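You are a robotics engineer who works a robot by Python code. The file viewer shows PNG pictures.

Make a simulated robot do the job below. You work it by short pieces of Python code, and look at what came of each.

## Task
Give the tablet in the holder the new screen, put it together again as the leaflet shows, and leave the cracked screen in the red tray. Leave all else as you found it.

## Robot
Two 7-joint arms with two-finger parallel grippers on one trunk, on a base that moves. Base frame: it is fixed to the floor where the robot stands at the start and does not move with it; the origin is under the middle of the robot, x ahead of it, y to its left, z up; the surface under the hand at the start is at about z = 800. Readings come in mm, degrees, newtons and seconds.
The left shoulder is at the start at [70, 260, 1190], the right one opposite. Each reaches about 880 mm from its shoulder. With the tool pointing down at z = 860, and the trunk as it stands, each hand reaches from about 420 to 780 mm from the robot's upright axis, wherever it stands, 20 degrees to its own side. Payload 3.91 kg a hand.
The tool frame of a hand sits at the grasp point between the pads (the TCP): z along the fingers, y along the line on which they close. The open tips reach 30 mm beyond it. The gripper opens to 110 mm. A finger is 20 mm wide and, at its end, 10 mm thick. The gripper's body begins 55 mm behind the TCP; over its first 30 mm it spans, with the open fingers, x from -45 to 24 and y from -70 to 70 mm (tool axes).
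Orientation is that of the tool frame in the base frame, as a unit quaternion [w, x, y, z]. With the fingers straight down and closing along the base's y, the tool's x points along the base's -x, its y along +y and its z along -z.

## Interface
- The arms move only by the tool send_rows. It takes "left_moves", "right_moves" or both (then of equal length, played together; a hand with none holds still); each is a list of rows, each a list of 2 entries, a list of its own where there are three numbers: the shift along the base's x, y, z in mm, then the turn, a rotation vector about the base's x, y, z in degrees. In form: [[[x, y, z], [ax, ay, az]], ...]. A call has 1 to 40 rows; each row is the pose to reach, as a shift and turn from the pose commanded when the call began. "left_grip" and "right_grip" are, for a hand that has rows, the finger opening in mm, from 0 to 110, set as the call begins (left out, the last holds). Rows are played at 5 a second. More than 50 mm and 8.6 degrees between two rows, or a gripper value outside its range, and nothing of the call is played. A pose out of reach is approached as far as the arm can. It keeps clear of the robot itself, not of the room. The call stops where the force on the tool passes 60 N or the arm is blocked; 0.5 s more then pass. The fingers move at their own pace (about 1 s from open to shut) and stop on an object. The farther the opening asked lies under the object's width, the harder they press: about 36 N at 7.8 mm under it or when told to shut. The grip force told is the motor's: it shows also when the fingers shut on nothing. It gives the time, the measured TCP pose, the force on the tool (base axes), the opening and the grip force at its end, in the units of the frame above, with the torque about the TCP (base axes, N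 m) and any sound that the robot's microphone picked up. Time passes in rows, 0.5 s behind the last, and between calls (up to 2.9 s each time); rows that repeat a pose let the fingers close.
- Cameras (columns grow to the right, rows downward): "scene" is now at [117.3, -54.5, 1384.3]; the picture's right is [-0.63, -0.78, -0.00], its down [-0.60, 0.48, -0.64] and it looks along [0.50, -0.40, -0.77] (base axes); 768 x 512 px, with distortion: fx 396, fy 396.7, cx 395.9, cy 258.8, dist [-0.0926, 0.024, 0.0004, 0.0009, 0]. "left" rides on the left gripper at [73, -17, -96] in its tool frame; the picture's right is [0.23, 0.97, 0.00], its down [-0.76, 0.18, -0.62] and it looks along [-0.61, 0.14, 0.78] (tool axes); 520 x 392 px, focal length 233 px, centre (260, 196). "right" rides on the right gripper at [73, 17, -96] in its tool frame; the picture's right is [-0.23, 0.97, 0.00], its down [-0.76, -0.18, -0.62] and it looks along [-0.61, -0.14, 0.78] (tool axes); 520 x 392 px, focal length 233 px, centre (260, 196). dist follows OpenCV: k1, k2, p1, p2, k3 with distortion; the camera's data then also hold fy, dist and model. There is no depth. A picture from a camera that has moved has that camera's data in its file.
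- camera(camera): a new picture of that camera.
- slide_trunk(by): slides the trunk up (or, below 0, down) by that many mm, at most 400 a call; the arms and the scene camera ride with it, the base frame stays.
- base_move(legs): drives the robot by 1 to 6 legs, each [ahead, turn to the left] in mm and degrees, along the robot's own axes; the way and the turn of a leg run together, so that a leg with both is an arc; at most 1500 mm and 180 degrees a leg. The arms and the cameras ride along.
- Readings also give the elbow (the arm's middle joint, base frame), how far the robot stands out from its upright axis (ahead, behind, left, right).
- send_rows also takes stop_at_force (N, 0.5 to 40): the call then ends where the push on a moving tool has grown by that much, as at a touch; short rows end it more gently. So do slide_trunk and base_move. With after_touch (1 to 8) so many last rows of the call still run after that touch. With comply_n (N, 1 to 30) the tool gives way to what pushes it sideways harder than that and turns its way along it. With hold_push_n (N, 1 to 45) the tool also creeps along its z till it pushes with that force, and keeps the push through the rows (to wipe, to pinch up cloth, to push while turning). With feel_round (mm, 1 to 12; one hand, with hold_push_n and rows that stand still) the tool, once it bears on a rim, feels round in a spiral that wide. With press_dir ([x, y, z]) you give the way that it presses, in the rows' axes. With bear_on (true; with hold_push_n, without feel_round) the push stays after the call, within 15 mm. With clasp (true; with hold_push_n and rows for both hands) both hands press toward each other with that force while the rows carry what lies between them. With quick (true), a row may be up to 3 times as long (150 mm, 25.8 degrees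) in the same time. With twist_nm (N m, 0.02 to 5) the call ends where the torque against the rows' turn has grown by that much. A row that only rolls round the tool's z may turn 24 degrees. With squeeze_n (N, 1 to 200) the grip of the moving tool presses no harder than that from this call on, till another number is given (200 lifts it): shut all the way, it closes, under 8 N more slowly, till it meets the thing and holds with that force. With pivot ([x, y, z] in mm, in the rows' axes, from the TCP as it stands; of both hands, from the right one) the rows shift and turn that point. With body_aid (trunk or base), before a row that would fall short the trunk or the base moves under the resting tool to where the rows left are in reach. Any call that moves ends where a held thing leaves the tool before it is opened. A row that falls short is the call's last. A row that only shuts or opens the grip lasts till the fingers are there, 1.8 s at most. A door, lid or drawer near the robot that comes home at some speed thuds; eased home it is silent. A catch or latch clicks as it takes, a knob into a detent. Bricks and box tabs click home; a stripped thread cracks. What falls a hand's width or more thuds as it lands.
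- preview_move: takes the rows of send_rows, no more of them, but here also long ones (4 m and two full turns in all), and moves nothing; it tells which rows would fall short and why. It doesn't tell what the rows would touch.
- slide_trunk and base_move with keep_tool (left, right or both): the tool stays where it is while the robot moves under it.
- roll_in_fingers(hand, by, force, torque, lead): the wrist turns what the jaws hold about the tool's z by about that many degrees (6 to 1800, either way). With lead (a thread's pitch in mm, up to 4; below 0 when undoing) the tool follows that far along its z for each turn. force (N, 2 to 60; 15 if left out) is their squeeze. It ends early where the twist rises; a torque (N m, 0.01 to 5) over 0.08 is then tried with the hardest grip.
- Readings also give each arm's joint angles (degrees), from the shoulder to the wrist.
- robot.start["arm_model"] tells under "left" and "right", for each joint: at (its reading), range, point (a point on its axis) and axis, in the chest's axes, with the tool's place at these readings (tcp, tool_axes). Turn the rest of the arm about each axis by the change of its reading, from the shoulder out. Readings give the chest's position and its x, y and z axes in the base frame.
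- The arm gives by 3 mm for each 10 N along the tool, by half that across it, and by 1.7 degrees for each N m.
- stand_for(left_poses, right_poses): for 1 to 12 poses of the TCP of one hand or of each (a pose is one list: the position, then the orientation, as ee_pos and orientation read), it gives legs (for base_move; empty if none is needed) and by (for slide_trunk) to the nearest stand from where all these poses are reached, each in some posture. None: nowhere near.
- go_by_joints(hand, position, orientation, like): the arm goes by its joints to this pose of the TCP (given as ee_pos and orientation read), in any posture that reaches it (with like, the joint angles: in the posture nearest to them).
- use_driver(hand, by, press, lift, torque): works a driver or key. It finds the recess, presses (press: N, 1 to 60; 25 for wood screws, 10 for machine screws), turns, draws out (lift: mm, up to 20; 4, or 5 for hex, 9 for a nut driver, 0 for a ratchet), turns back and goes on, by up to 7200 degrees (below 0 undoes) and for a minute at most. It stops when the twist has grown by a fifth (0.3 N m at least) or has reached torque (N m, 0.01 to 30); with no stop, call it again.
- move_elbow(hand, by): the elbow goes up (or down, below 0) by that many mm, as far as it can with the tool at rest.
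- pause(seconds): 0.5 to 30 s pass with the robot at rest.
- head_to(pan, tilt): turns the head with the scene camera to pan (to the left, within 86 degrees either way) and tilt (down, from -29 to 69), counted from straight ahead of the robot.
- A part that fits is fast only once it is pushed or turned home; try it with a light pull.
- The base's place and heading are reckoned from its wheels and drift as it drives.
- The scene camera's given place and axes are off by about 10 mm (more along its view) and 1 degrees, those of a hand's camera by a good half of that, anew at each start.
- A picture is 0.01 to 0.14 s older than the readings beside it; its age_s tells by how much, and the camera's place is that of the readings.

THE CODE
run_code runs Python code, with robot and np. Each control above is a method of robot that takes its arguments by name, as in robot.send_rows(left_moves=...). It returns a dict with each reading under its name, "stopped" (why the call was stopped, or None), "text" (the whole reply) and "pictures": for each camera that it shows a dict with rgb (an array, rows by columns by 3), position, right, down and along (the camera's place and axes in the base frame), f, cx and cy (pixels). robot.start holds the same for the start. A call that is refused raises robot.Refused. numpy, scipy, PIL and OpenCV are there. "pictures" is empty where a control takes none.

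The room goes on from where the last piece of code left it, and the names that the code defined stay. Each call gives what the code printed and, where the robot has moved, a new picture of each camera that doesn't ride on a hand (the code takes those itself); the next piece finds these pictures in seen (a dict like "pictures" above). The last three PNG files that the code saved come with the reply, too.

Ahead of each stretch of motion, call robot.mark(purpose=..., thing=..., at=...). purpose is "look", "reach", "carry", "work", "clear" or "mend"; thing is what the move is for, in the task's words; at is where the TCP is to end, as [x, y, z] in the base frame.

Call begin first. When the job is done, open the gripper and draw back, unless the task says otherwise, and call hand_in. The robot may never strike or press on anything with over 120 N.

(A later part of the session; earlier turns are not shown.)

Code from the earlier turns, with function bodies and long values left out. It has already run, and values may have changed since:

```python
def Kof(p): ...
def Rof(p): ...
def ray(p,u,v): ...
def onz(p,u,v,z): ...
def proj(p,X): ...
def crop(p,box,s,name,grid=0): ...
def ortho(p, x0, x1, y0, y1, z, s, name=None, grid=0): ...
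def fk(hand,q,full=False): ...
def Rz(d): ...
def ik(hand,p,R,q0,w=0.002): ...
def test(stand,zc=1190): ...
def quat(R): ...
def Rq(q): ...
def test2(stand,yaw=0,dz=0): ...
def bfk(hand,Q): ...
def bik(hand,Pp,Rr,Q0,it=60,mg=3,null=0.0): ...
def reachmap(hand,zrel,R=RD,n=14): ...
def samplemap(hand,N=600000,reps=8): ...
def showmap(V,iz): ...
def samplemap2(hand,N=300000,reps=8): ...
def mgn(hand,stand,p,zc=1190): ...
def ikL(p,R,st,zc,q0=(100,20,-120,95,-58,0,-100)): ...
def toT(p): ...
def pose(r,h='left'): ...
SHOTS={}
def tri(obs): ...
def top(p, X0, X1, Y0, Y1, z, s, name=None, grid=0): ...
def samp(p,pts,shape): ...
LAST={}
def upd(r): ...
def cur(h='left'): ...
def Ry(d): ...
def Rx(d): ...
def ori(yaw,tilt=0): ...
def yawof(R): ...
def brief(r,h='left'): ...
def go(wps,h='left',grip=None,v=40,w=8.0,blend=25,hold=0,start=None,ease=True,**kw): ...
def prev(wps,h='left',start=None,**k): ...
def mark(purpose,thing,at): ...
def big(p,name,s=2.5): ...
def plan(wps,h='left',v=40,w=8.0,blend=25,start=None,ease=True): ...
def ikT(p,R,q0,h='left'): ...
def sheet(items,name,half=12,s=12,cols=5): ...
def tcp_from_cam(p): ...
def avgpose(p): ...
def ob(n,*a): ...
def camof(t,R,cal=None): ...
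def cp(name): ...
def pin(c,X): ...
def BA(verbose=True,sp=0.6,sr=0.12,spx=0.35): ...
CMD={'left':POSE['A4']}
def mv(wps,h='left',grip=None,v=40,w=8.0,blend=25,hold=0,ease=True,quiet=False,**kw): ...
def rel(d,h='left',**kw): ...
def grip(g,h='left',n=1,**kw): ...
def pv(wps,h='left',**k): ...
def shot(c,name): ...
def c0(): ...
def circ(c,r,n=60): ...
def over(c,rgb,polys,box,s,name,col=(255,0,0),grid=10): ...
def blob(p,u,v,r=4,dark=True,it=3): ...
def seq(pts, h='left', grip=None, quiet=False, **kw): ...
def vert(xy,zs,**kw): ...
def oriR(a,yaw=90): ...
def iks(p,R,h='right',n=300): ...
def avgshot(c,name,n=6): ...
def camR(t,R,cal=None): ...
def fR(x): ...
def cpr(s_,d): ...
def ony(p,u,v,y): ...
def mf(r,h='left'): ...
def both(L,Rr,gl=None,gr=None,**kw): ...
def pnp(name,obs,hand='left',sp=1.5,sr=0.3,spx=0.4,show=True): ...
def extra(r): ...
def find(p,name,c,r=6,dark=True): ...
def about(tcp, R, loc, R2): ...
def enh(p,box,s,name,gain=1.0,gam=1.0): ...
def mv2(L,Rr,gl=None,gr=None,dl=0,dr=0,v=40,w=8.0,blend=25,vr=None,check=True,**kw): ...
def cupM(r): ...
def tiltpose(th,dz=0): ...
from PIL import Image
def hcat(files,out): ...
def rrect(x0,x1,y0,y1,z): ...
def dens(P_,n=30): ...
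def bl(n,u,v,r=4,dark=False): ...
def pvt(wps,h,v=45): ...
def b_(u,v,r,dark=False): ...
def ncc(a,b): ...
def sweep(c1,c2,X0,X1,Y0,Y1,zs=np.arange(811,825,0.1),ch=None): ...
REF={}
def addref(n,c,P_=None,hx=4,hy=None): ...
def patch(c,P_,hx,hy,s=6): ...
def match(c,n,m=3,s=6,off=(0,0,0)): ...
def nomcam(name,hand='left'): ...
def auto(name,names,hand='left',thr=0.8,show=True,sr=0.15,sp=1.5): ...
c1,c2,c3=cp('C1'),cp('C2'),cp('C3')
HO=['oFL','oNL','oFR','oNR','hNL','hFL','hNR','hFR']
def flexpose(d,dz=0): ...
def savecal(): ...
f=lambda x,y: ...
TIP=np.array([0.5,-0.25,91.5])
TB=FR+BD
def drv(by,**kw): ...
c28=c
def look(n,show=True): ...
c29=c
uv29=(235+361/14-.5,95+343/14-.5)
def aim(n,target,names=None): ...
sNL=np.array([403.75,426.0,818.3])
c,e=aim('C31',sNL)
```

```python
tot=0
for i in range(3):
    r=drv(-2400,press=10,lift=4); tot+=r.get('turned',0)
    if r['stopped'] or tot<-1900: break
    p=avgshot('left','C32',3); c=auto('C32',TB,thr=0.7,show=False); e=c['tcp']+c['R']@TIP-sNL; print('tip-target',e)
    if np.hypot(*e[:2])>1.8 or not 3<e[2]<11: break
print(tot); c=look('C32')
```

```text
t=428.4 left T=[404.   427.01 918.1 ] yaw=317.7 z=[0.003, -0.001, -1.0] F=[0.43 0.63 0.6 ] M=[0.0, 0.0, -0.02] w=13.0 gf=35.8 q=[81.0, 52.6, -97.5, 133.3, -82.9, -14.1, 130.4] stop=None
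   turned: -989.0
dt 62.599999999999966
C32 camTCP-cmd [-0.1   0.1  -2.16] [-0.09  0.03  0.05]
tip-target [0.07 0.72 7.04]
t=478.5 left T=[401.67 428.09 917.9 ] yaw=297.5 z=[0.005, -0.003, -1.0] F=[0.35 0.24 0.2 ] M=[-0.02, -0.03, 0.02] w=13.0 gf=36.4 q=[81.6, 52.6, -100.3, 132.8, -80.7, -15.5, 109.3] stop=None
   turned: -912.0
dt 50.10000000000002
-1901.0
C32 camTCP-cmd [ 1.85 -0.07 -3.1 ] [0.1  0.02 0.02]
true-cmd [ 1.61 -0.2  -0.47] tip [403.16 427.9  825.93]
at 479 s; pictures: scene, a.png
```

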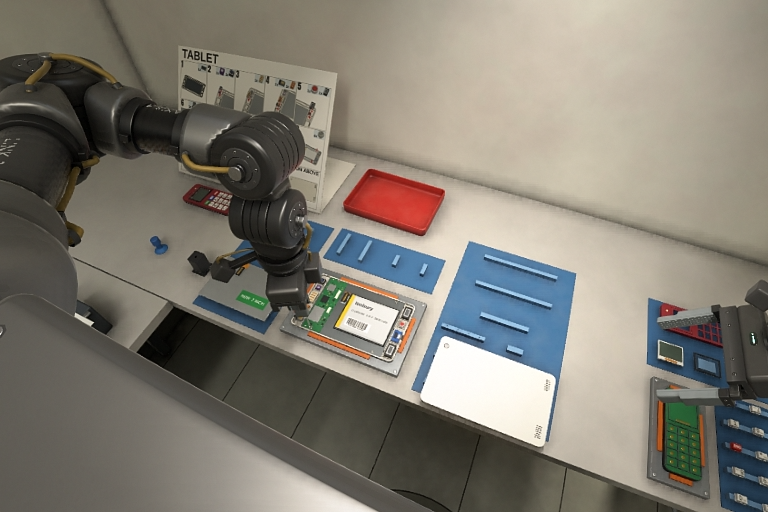

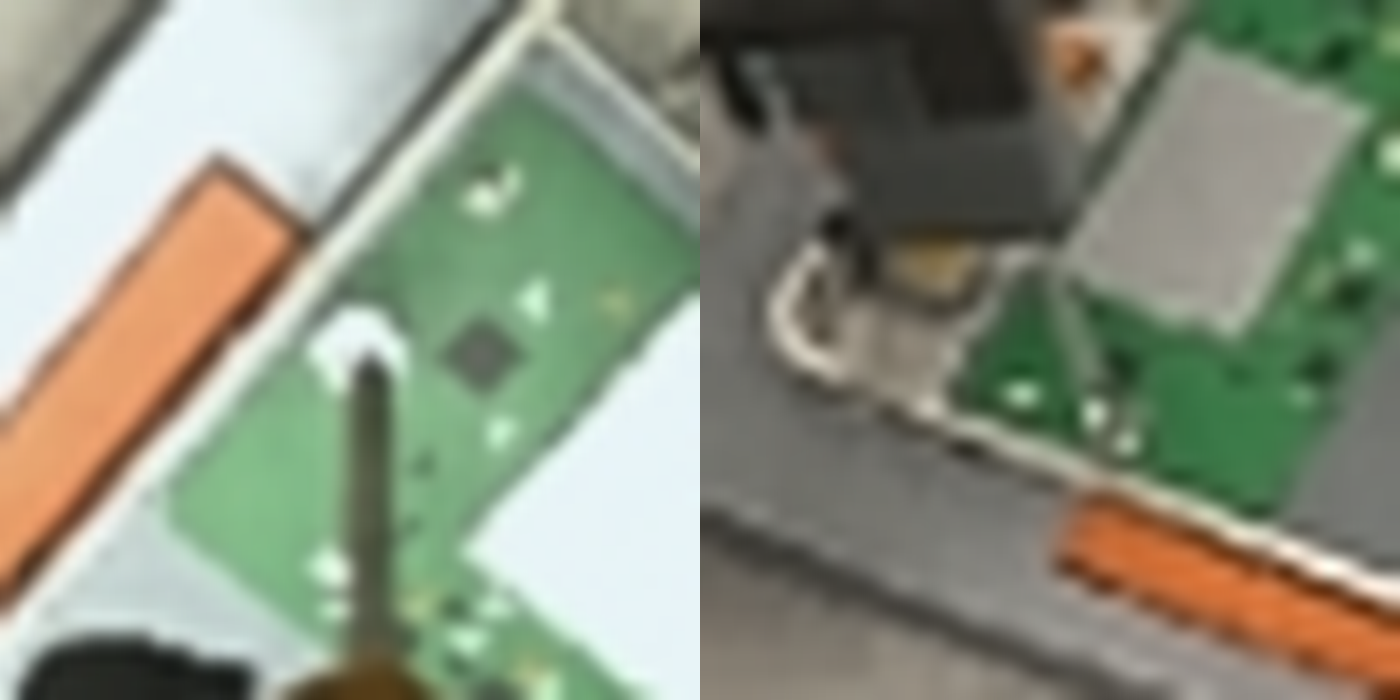

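```python
c32=c
for z in (819,820,821,822): print(z,onz(c32,235+357/14-.5,95+350/14-.5,z))
c30=cp('C30')
for z in (819,820,821,822): print(z,onz(c30,235+369/14-.5,95+312/14-.5,z))
top(c32,392,420,412,442,817,22,'t1.png',5); top(cp('C31'),392,420,412,442,817,22,'t2.png',5); hcat(['t1.png','t2.png'],'a.png')
top(c32,500,528,412,442,817,22,'t1.png',5); top(cp('C31'),500,528,412,442,817,22,'t2.png',5); hcat(['t1.png','t2.png'],'b.png'); print(c32['position'],cp('C31')['position'])
```

```text
819 [403.95 426.04 819.  ]
820 [403.7  426.34 820.  ]
821 [403.44 426.65 821.  ]
822 [403.19 426.95 822.  ]
819 [514.   425.57 819.  ]
820 [513.63 425.63 820.  ]
821 [513.26 425.68 821.  ]
822 [512.89 425.74 822.  ]
[ 352.7   487.02 1020.28] [ 426.63  499.81 1019.97]
at 479 s; pictures: a.png, b.png
```

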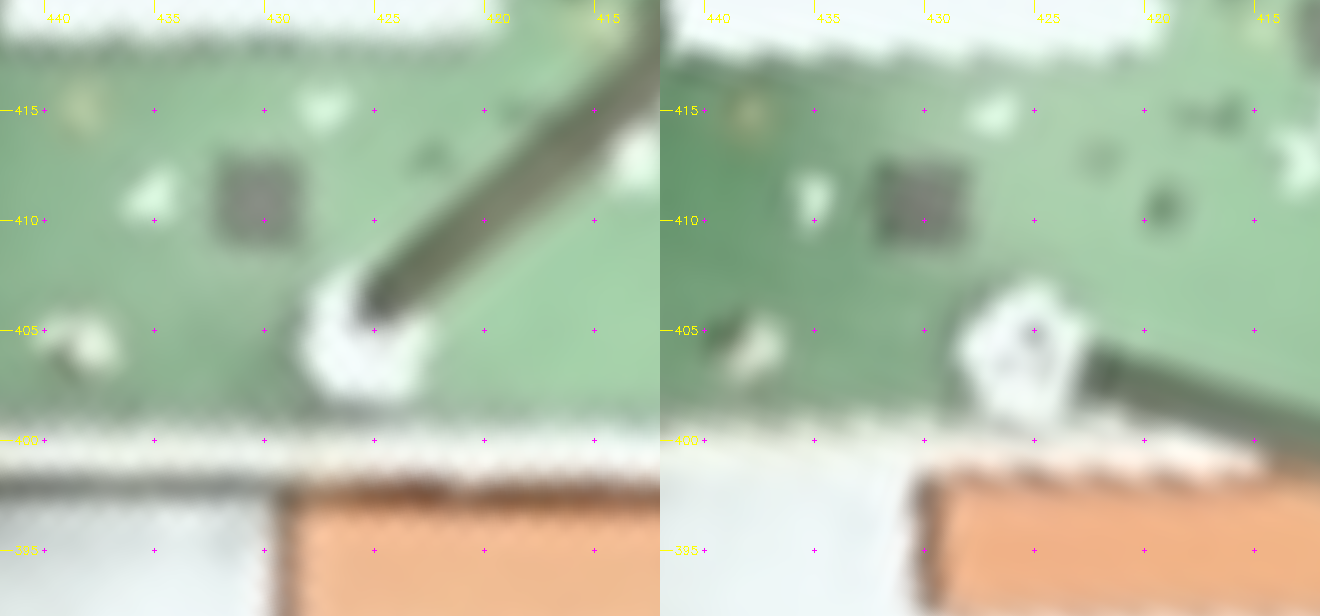

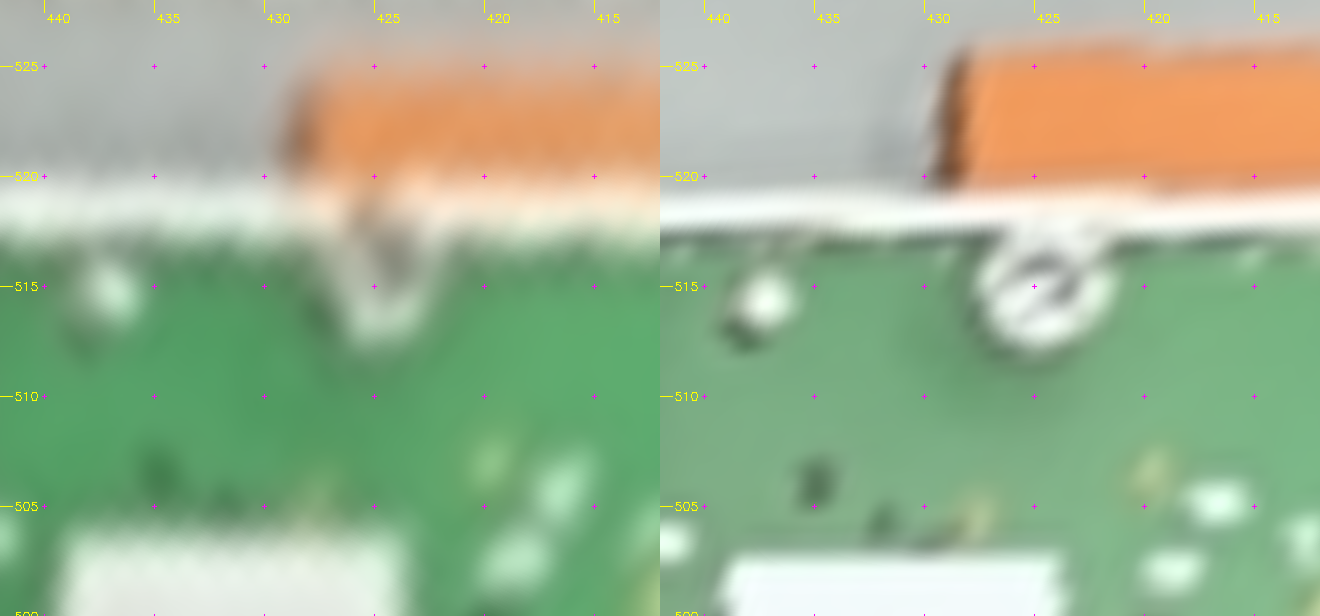

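```python
sNR=np.array([403.2,305.4,816.5]); sFR=np.array([513.4,304.9,816.5])
mark('work','screw',(401.8,305.3,915.5))
r=mv([((401.8,420,923),ori(294)),((401.8,315,922),ori(245)),((401.8,305.3,915.5),ori(240))],v=25,blend=5)
addref('bcN',c1,(421.5,293.3,820),4); addref('bcF',c1,(495.5,293,820),4)
BT_=['txt1','txt2','ycF','ycN','bcN','bcF']
c,e=aim('C33',sNR,TB+BT_)
crop(SHOTS['C33'],(200,0,440,200),6,'b.png',10)
```

```text
t=480.6 left T=[403.73 304.7  913.4 ] yaw=240.4 z=[0.0, 0.006, -1.0] F=[ 0.33 -0.37 -0.5 ] M=[-0.02, -0.01, -0.01] w=13.0 gf=36.2 q=[88.4, 26.7, -114.1, 128.9, -71.5, -16.4, 72.7] stop=None
   left joints allow a turn about the tool's z of: [240.0, -90.0]
   meas-cmd [ 1.93 -0.6  -2.1 ] [ 0.36 -0.01  0.4 ]
C33 camTCP-cmd [ 2.97 -1.73 -2.79] [0.4  0.02 0.39]
true-cmd [ 2.6  -0.64 -0.68] tip-target [ 1.2  -0.2   6.82]
at 481 s; pictures: scene, a.png, b.png
```

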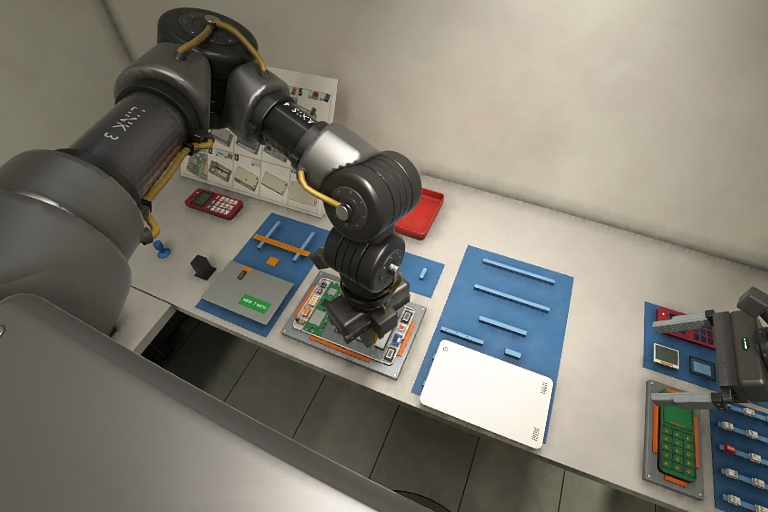

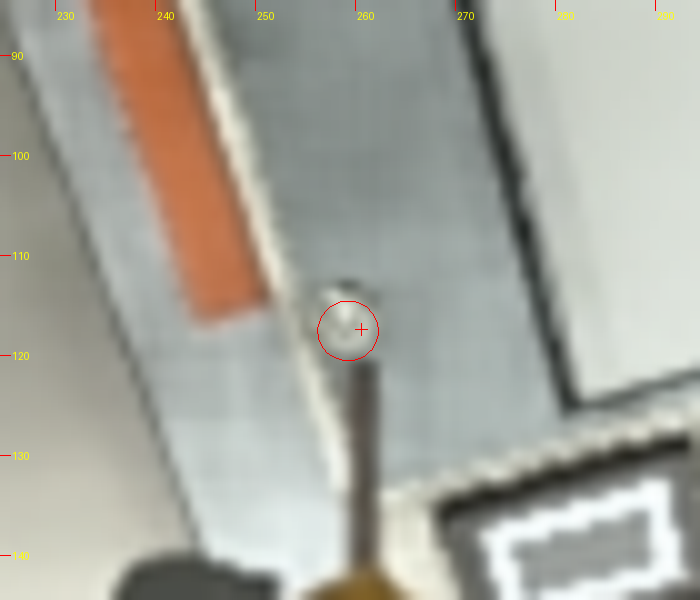

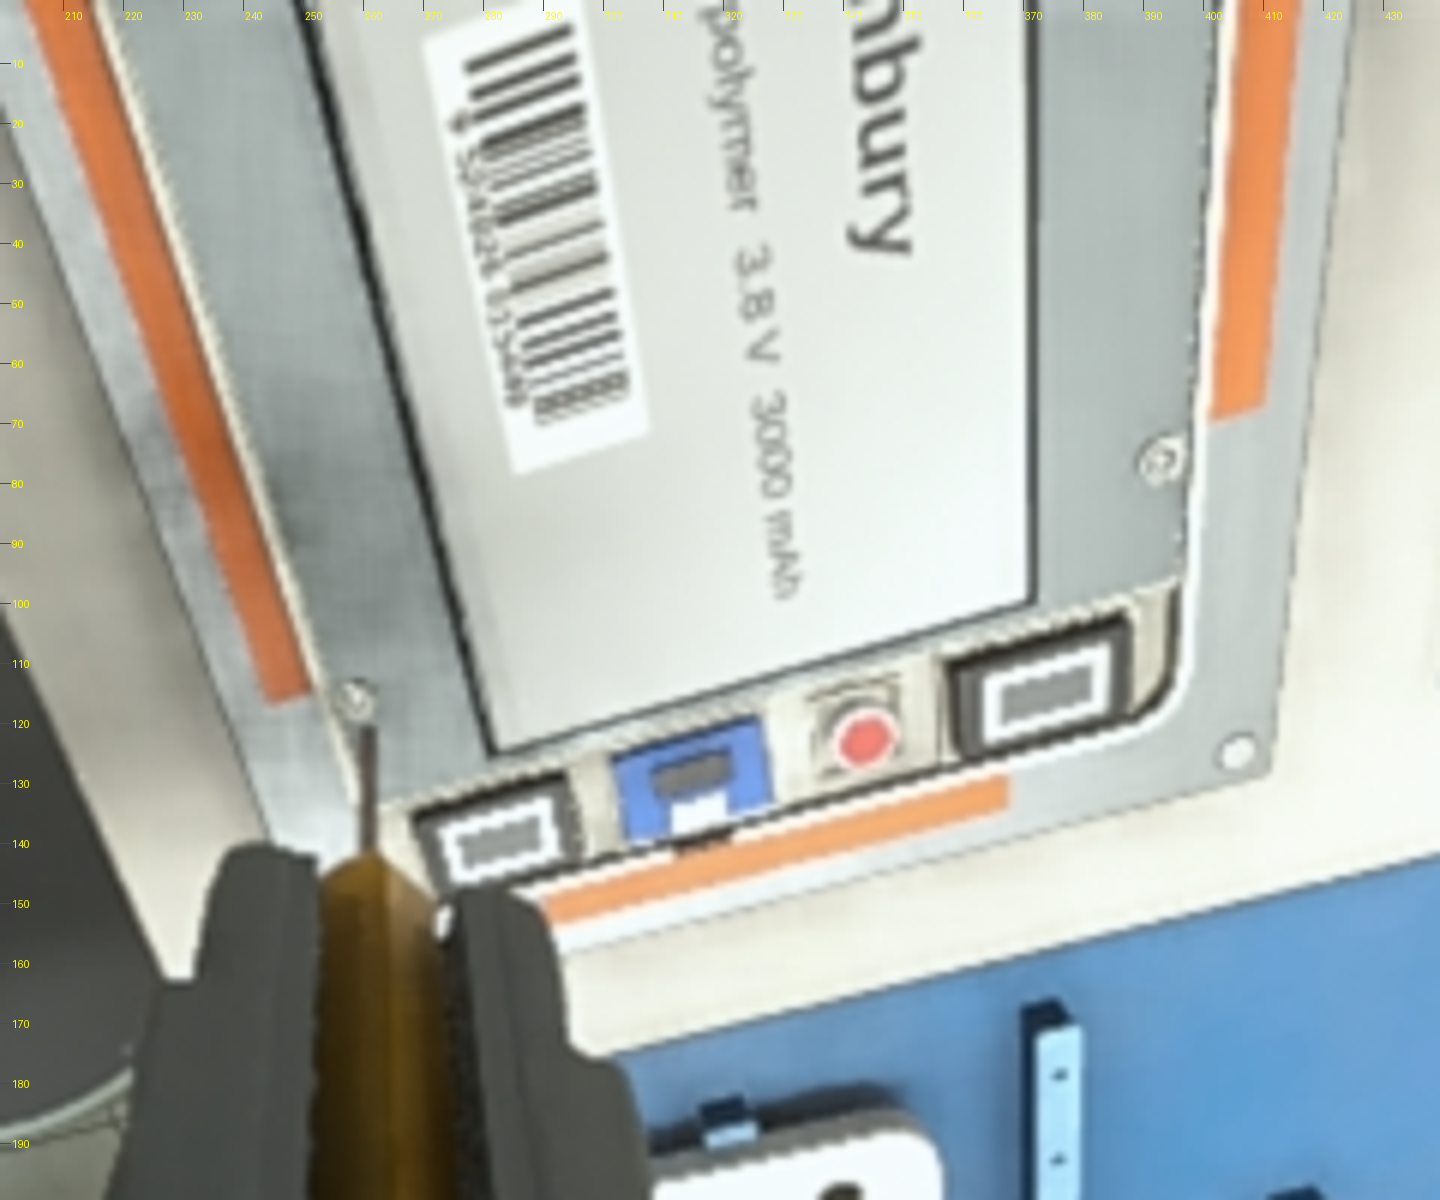

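```python
c33=c; print(onz(c33,225+344/10-.5,85+316/10-.5,816.5),onz(c33,200+1161/6-.5,460/6-.5,816.5))
r=seq([CMD['left'][0]+[-1.0,1.0,-0.5]],quiet=True)
def undo(target,names,n):
    tot=0
    for i in range(3):
        r=drv(-2400,press=10,lift=4); tot+=r.get('turned',0)
        if r['stopped'] or tot<-1700: break
        p=avgshot('left',n,3); c=auto(n,names,thr=0.7,show=False); e=c['tcp']+c['R']@TIP-target; print('tip-target',e)
        if np.hypot(*e[:2])>2.0 or not 3<e[2]<11: break
    print('total',tot); return tot
TA=TB+BT_
tot=undo(np.array([403.3,305.8,816.5]),TA,'C34'); c,e=aim('C34',sNR+[0,0,2],TA)
```

```text
[403.26 306.79 816.5 ] [513.36 305.58 816.5 ]
t=545.2 left T=[402.77 302.44 915.3 ] yaw=302.5 z=[-0.011, 0.004, -1.0] F=[-0.22 -0.06 -0.4 ] M=[0.01, -0.0, 0.01] w=13.0 gf=36.1 q=[82.0, 28.5, -104.8, 128.1, -79.7, -16.3, 134.1] stop=None
   turned: -91.0
dt 63.900000000000034
C34 camTCP-cmd [ 2.04 -1.89 -2.33] [0.15 0.   0.05]
tip-target [-0.61 -3.64  4.19]
total -91.0
C34 camTCP-cmd [ 2.04 -1.89 -2.33] [0.15 0.   0.05]
true-cmd [ 1.49 -0.89 -3.13] tip-target [-0.51 -3.24  2.19]
at 545 s; pictures: scene, a.png
```

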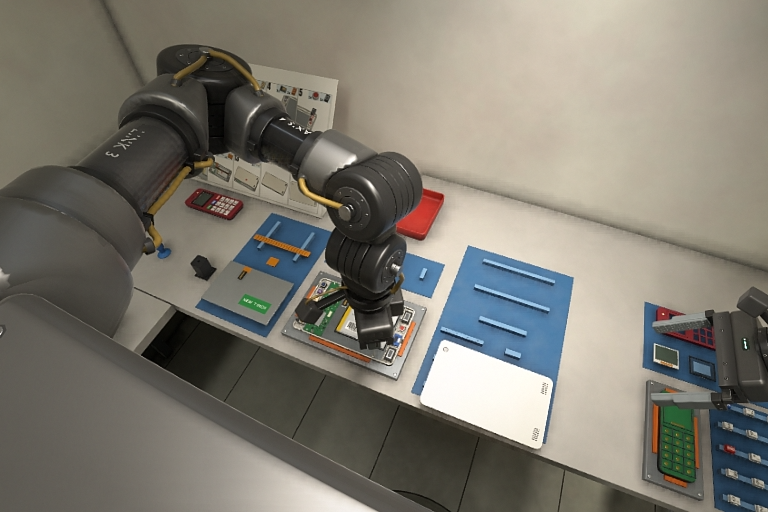

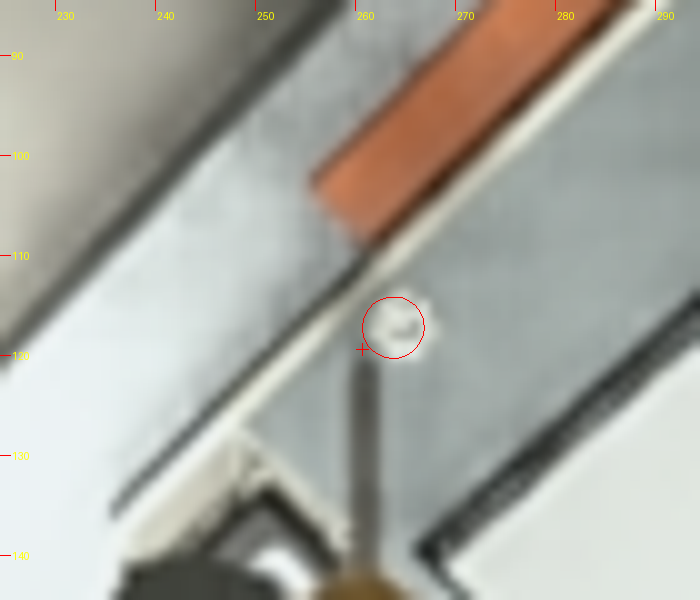

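```python
TIP=np.array([-0.3,0,94.])
p=SHOTS['R21']
cR21=pnp('R21',{'hNR':b_(193.2,207.3,3.5),'hFR':b_(354,177.7,3.5),'hNL':b_(175.2,8.8,2.5),'oNR':(190,154.3),'oFR':(338.8,120.6),'oNL':(179.5,45.2),'oFL':(311.8,5.0)},'right')
c33=auto('C33',TA,thr=0.7)
for nm,b in (('spF',(489,508,271,285)),('spN',(409,428,271,285)),('red',(468,478,272,283)),('blue',(439,459,270,284)),('sFR',(509,516,301,310))): print(nm,sweep(c33,cR21,*b))
top(c33,392,528,258,320,818,8,'t1.png',10); top(cR21,392,528,258,320,818,8,'t2.png',10); hcat(['t1.png','t2.png'],'a.png')
```

```text
R21 true-cmd [-0.08  0.93 -1.17 -0.32  0.53  0.13] res px {'hNR': [0.1, -0.4], 'hFR': [0.5, -0.5], 'hNL': [0.0, -0.8], 'oNR': [-0.8, 0.2], 'oFR': [-0.0, 0.3], 'oNL': [0.0, 0.8], 'oFL': [-0.0, 0.5]}
C33 true-cmd [ 2.6  -0.64 -0.68 -0.01  0.02  0.11] res px {'bcN': [0.3, 0.3], 'bcF': [-0.2, -0.3]}
spF (np.float64(818.0), np.float64(0.98))
spN (np.float64(817.4), np.float64(0.96))
red (np.float64(817.5), np.float64(0.71))
blue (np.float64(817.4), np.float64(0.74))
sFR (np.float64(823.1), np.float64(0.63))
at 545 s; pictures: a.png
```

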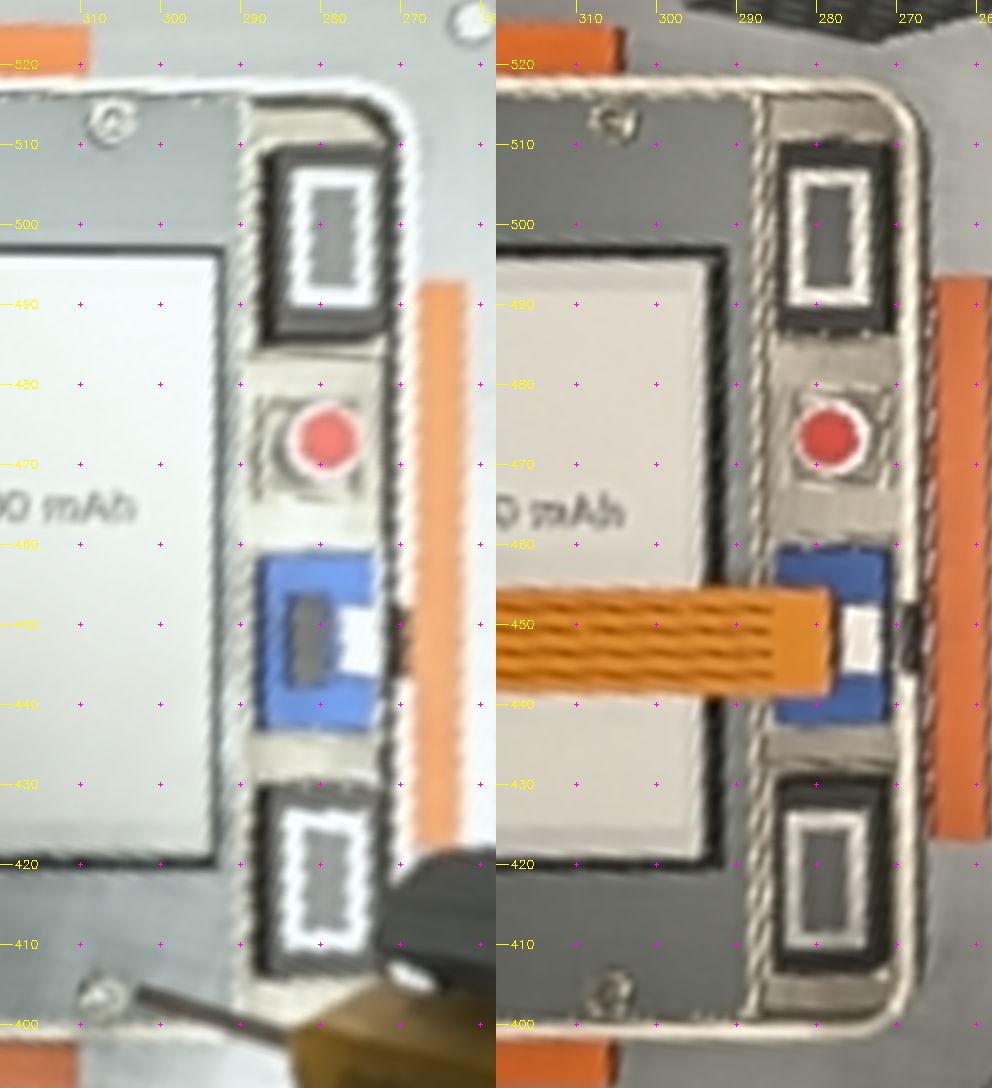

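```python
for n in ('txt1','txt2'): REF.pop(n)
addref('t1',c1,(481,345,820.0),6,7); addref('t2',c1,(464.5,336,820.0),3.5,9); addref('t3',c1,(481,367,820),6,8); addref('t4',c1,(435.5,331,820),4.5,5.5); addref('t5',c1,(435.5,371,820),4.5,5.5)
addref('spF',c1,(502.5,279,817.7),5,5.5); addref('spN',c1,(414,279,817.7),5,5.5)
addref('red',cR21,(473.3,278.3,817.6),4.6)
BT_=['t1','t2','t3','t4','t5','ycF','ycN','bcN','bcF']; FR2=['spF','spN','red']
TA=TB+BT_+FR2
c33=auto('C33',TA,thr=0.7,sr=0.3)
REF['spF']=[];REF['spN']=[]
addref('spF',c33,(498.3,279,817.7),10,6); addref('spN',c33,(418,279,817.7),10,6); addref('red',c33,None,4.6); addref('blue',c33,(448.3,281.5,817.4),8,4.5); addref('t6',c33,(464.5,309,820),3.5,8); addref('t7',c33,(443,330,820),8,5)
BT_+=['t6','t7']; FR2+=['blue']; TA=TB+BT_+FR2
print(onz(c33,225+344/10-.5,85+316/10-.5,816.5),onz(c33,200+1161/6-.5,460/6-.5,816.5))
c=auto('C34',TA,thr=0.7,sr=0.3); print(c['tcp']+c['R']@TIP, onz(c,225+399/10-.5,85+328/10-.5,816.5)); print(tri([(c,225+399/10-.5,85+328/10-.5),(c33,225+344/10-.5,85+316/10-.5),(c1,192.5,143.1)]))
```

```text
C33 true-cmd [ 2.59 -1.71 -1.82 -0.17  0.01  0.41] res px {'t1': [-0.1, 0.2], 't2': [-0.2, 0.3], 't4': [-0.1, 0.0], 't5': [0.2, 0.0], 'bcN': [-0.1, -0.5], 'bcF': [0.2, -0.9], 'spF': [-0.1, 0.2], 'spN': [-0.1, 0.5], 'red': [0.3, -0.2]}
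[403.4  305.86 816.5 ] [512.9  305.21 816.5 ]
C34 true-cmd [ 1.9  -1.74 -4.22  0.4   0.08  0.58] res px {'dotp': [2.0, -0.4], 'ant': [-0.3, -0.1], 'chNL': [-0.3, 0.8], 'chFR': [0.8, -0.2], 'smd1': [-0.2, 0.3], 'bchip': [-0.2, -0.2], 't1': [-0.3, 0.0], 't2': [-0.4, -0.1], 't3': [-0.3, 0.1], 't4': [0.0, 0.0], 't5': [-0.3, -0.1], 'ycF': [-0.2, 0.0], 'ycN': [0.7, 0.8], 'bcN': [0.2, 0.3], 'bcF': [0.8, -0.4], 't6': [-0.2, -0.0], 't7': [0.2, -0.3]}
[403.67 301.48 817.09] [404.16 305.36 816.5 ]
(array([403.65, 306.04, 817.79]), [array([ 0.2, -0.4]), array([0.2, 0.3]), array([0. , 0.1])])
at 545 s; pictures: none, as the robot has not moved
```

```python
ch=auto('C34',HO,thr=0.6,sr=0.3); print(ch['tcp'])
Image.fromarray(SHOTS['C34']['rgb']).crop((180,0,520,260)).resize((1530,1170),Image.LANCZOS).save('a.png')
p=avgshot('scene','Sx',6); enh(p,(270,260,440,390),8,'b.png')
```

```text
C34 true-cmd [ 1.47 -1.2  -3.87 -0.09  0.26  0.01] res px {'oFR': [-0.1, -0.2], 'oNR': [0.1, 0.2]}
[404.24 301.24 911.43]
at 545 s; pictures: a.png, b.png
```

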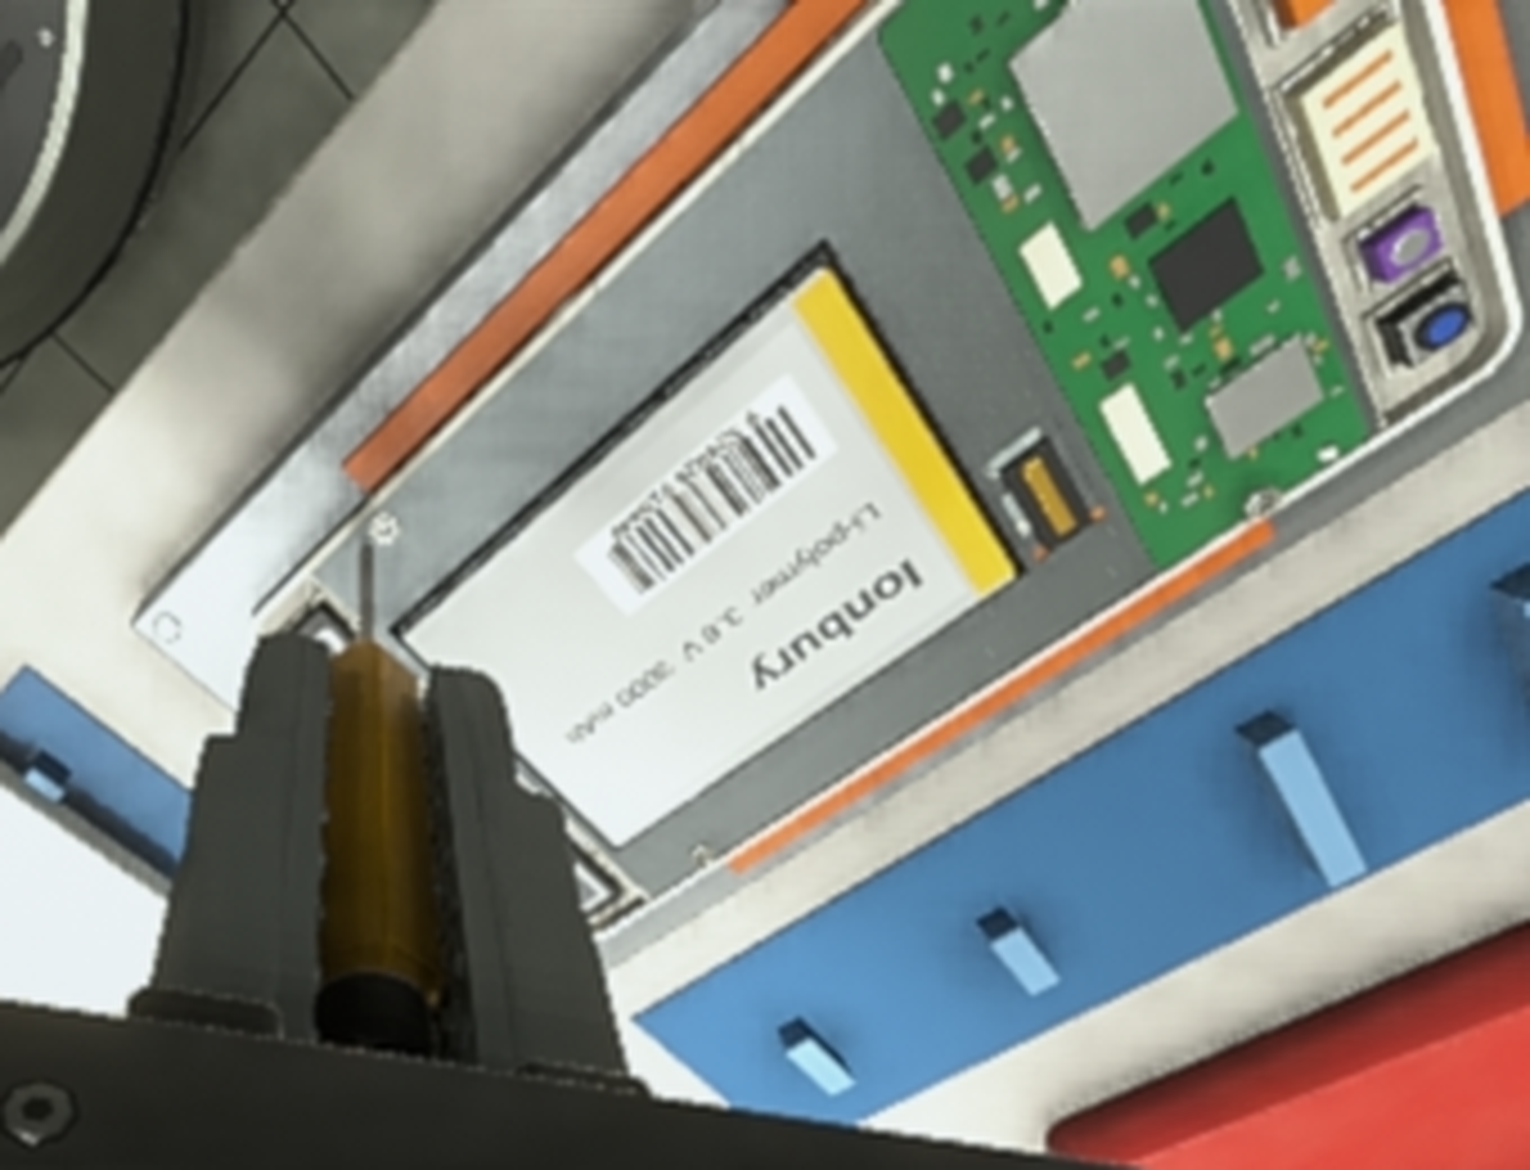

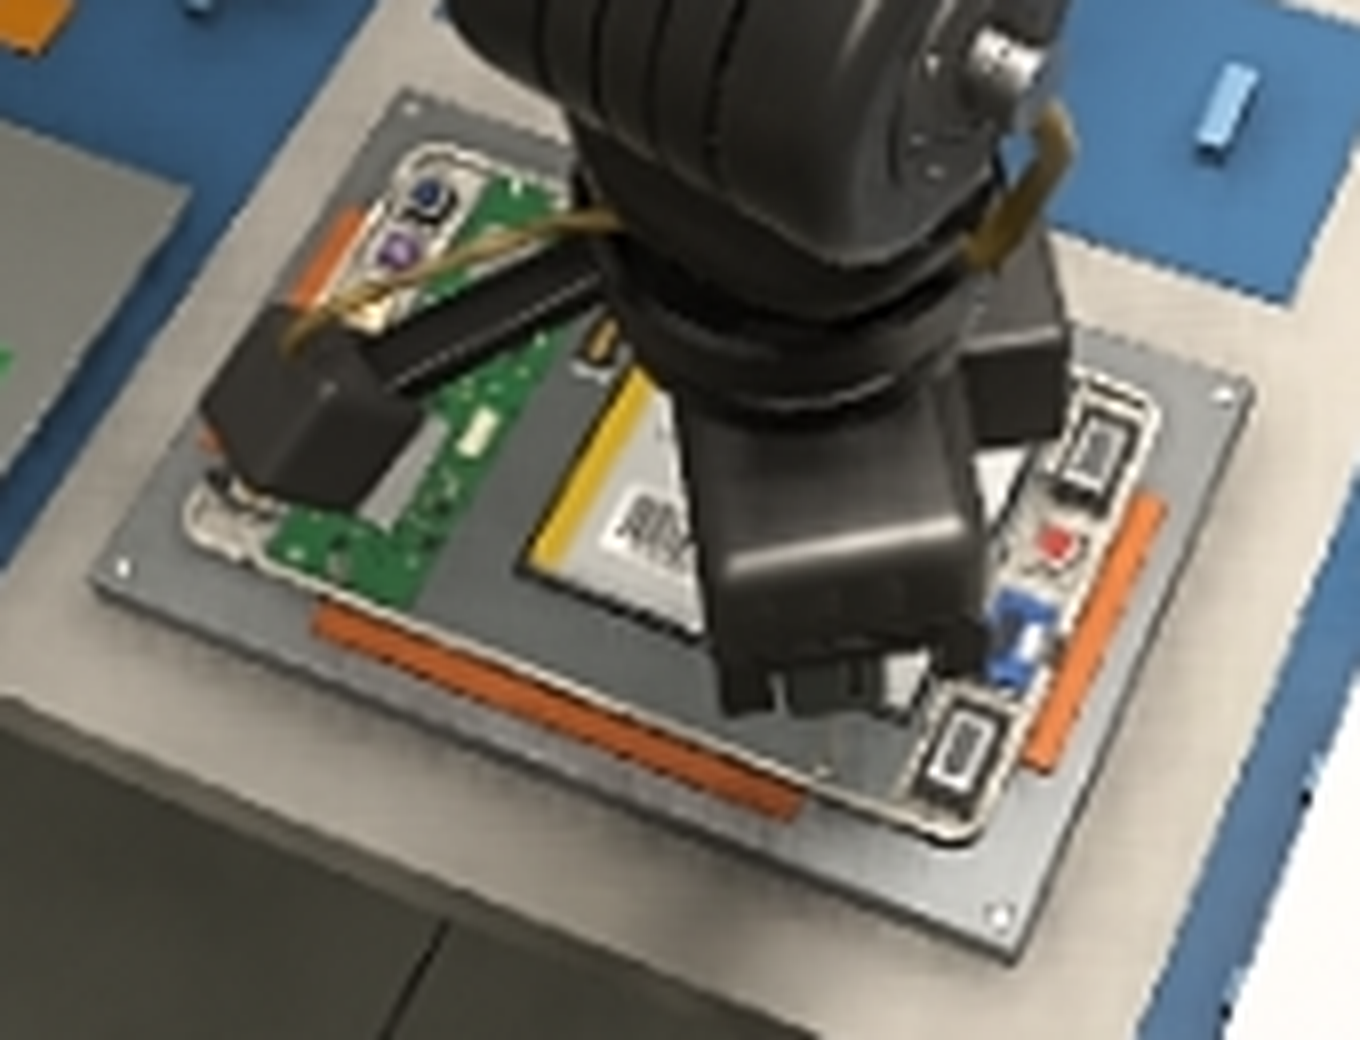

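```python
sNR=np.array([403.5,305.9,816.8]); sFR=np.array([513.2,305.1,816.8])
t,R=c['tcp'],c['R']; off=t-CMD['left'][0]
Rn=Rx(-0.3)@ori(270); tgt=sNR+[0,0,5.5]-ori(270)@TIP-off; print(tgt)
mark('mend','screw',tgt)
p0=CMD['left'][0]
r=mv([(p0+[0,0.5,4.5],CMD['left'][1]),(tgt,Rn)],v=6,blend=1)
c,e=aim('C35',sNR,TA); print(np.round(c['R'][:,2],4))
```

```text
[401.6  307.94 920.52]
t=546.8 left T=[401.57 307.17 920.1 ] yaw=270.2 z=[-0.005, -0.008, -1.0] F=[-0.31  0.47 -0.3 ] M=[0.01, 0.01, 0.03] w=13.0 gf=36.1 q=[89.0, 28.0, -114.6, 129.9, -70.3, -16.3, 101.6] stop=None
   left joints allow a turn about the tool's z of: [270.0, -70.0]
   meas-cmd [-0.03 -0.77 -0.42] [-0.13  0.27  0.18]
C35 camTCP-cmd [ 0.8  -0.14 -1.93] [-0.13  0.22  0.03]
true-cmd [ 0.93 -0.83 -2.5 ] tip-target [-1.02  0.19  7.23]
[-0.   -0.01 -1.  ]
at 547 s; pictures: scene, a.png
```

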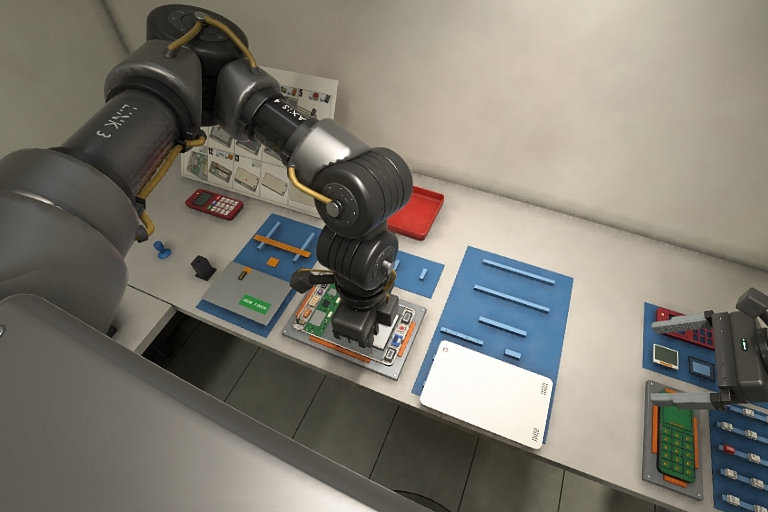

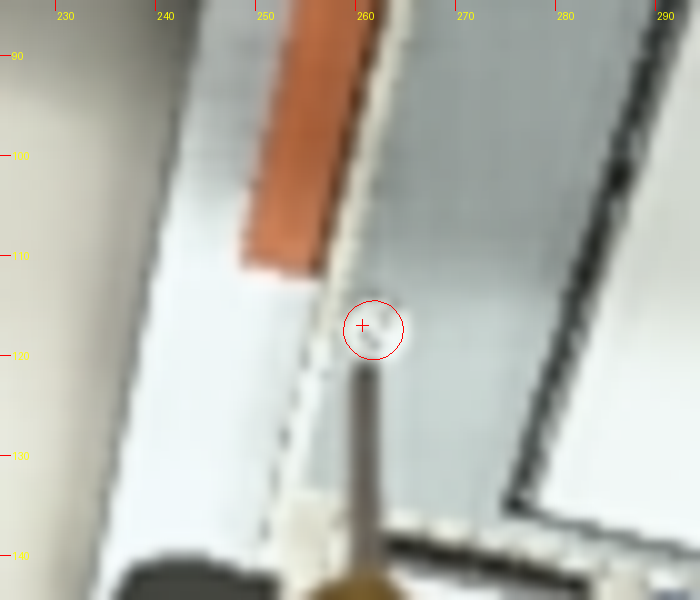

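```python
mark('work','screw',CMD['left'][0]+[1.1,-0.1,-2])
r=seq([CMD['left'][0]+[1.1,-0.1,-2]],quiet=True)
def undo(target,names,n,tot=0,goal=-1750):
    for i in range(3):
        r=drv(max(-2400,goal-tot-150),press=10,lift=4); tot+=r.get('turned',0)
        if r['stopped'] or tot<goal: break
        p=avgshot('left',n,3); c=auto(n,names,thr=0.7,show=False); e=c['tcp']+c['R']@TIP-target; print('tip-target',e)
        if np.hypot(*e[:2])>1.6 or not 2<e[2]<11: break
    print('total',tot); return tot
tot=undo(sNR,TA,'C36'); c,e=aim('C36',sNR+[0,0,2],TA)
```

```text
t=600.5 left T=[402.95 306.89 915.3 ] yaw=297.7 z=[-0.002, -0.0, -1.0] F=[ 0.96  0.22 -1.  ] M=[-0.02, 0.0, -0.03] w=13.0 gf=36.3 q=[85.2, 28.9, -108.5, 129.5, -76.3, -16.3, 129.4] stop=None
   turned: -888.0
dt 53.299999999999955
C36 camTCP-cmd [ 0.22 -1.41 -1.09] [-0.06 -0.04  0.05]
tip-target [0.72 0.22 3.91]
t=646.0 left T=[403.18 306.03 916.1 ] yaw=277.5 z=[-0.002, 0.012, -1.0] F=[ 0.37 -0.69 -0.5 ] M=[-0.0, -0.01, 0.0] w=13.0 gf=36.3 q=[83.7, 28.3, -108.0, 128.6, -77.5, -17.1, 109.3] stop=None
   turned: -913.0
dt 45.5
total -1801.0
C36 camTCP-cmd [-0.1   0.18 -1.73] [-0.05  0.02  0.  ]
true-cmd [ 0.57 -0.75 -1.74] tip-target [0.12 0.24 1.57]
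at 646 s; pictures: scene, a.png
```

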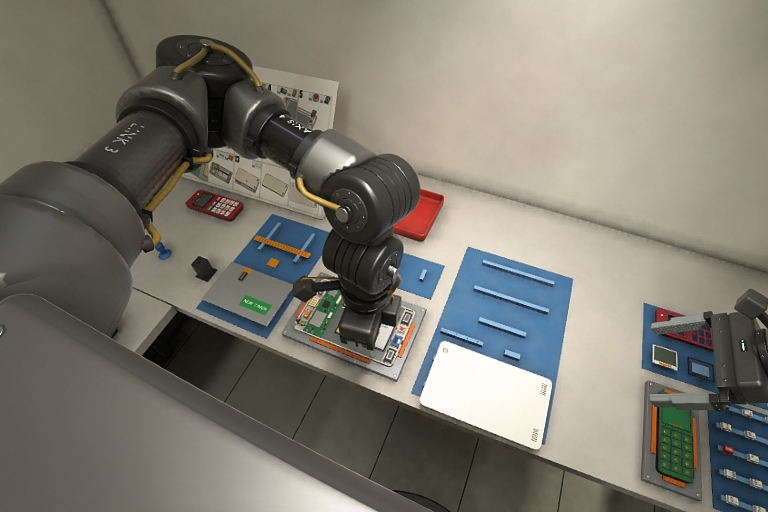

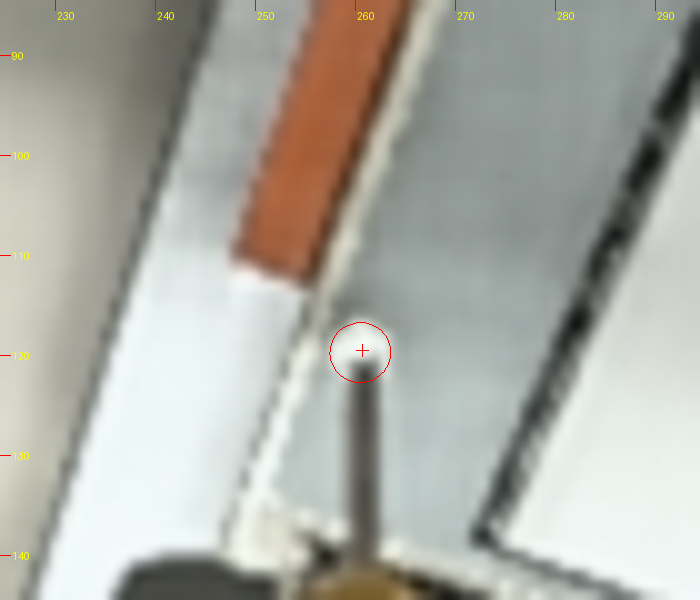

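```python
def recentre(c,target,h,yaw=None):
    t,R=c['tcp'],c['R']; p0,Rc=CMD['left']; off=t-p0; dR=R@Rc.T
    Rt=ori(yawof(R) if yaw is None else yaw); return (target+[0,0,h]-Rt@TIP-off, dR.T@Rt)
r=seq([recentre(c,sNR+[0,0,1.5],4.5)],quiet=True)
r=drv(-720,press=10,lift=4); c,e=aim('C37',sNR+[0,0,2],TA)
```

```text
t=719.7 left T=[403.28 306.01 914.9 ] yaw=307.2 z=[-0.005, 0.005, -1.0] F=[ 0.45  0.22 -2.1 ] M=[-0.01, -0.01, -0.02] w=13.0 gf=35.9 q=[81.5, 29.1, -106.0, 127.6, -78.6, -17.9, 137.5] stop=None
   turned: -101.0
dt 73.0
C37 camTCP-cmd [ 0.77  0.26 -0.96] [ 0.06 -0.02  0.04]
true-cmd [-0.31 -0.73 -3.13] tip-target [ 0.3  -0.22 -1.02]
at 720 s; pictures: scene, a.png
```

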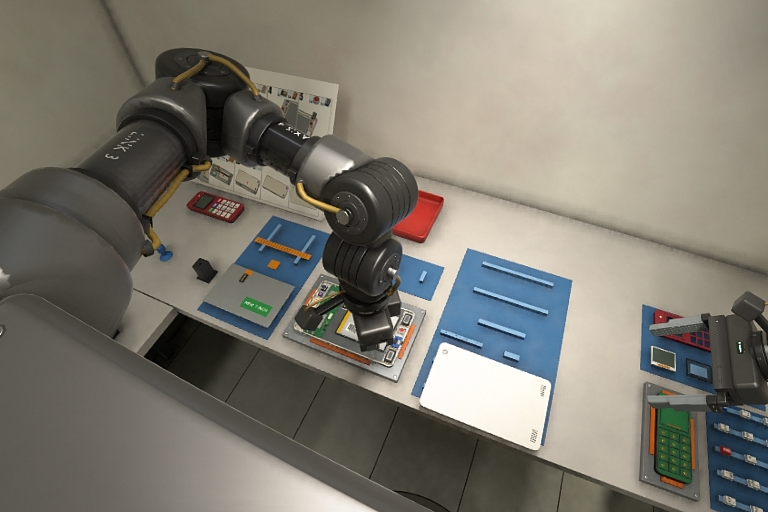

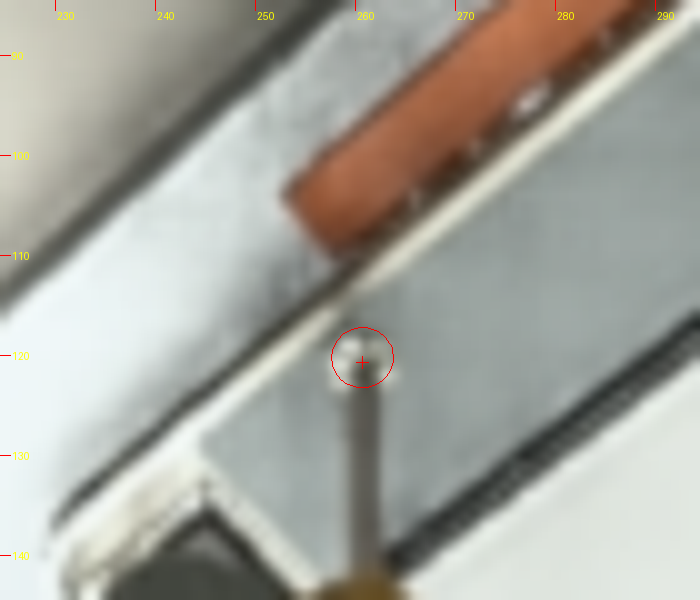

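```python
p0=CMD['left'][0]
r=seq([p0+[0,0,d] for d in (2,5,8)])
c,e=aim('C38',sNR+[0,0,2],TA); enh(SHOTS['C38'],(235,95,285,145),14,'t1.png',1,1.3); enh(SHOTS['C37'],(235,95,285,145),14,'t2.png',1,1.3); hcat(['t2.png','t1.png'],'b.png')
```

```text
t=720.8 left T=[402.34 305.89 924.3 ] yaw=307.4 z=[-0.005, 0.005, -1.0] F=[ 0.53  0.1  -0.7 ] M=[-0.0, -0.02, -0.01] w=13.0 gf=36.1 q=[86.8, 27.9, -111.5, 129.1, -73.8, -16.2, 139.1] stop=None
   left joints allow a turn about the tool's z of: [310.0, -30.0]
   meas-cmd [-0.94 -0.12  1.4 ] [ 0.   -0.    0.15]
C38 camTCP-cmd [ 0.15  0.06 -0.63] [-0.05  0.04  0.03]
true-cmd [ 0.83 -0.53  0.26] tip-target [ 0.78  0.16 10.36]
at 721 s; pictures: scene, a.png, b.png
```

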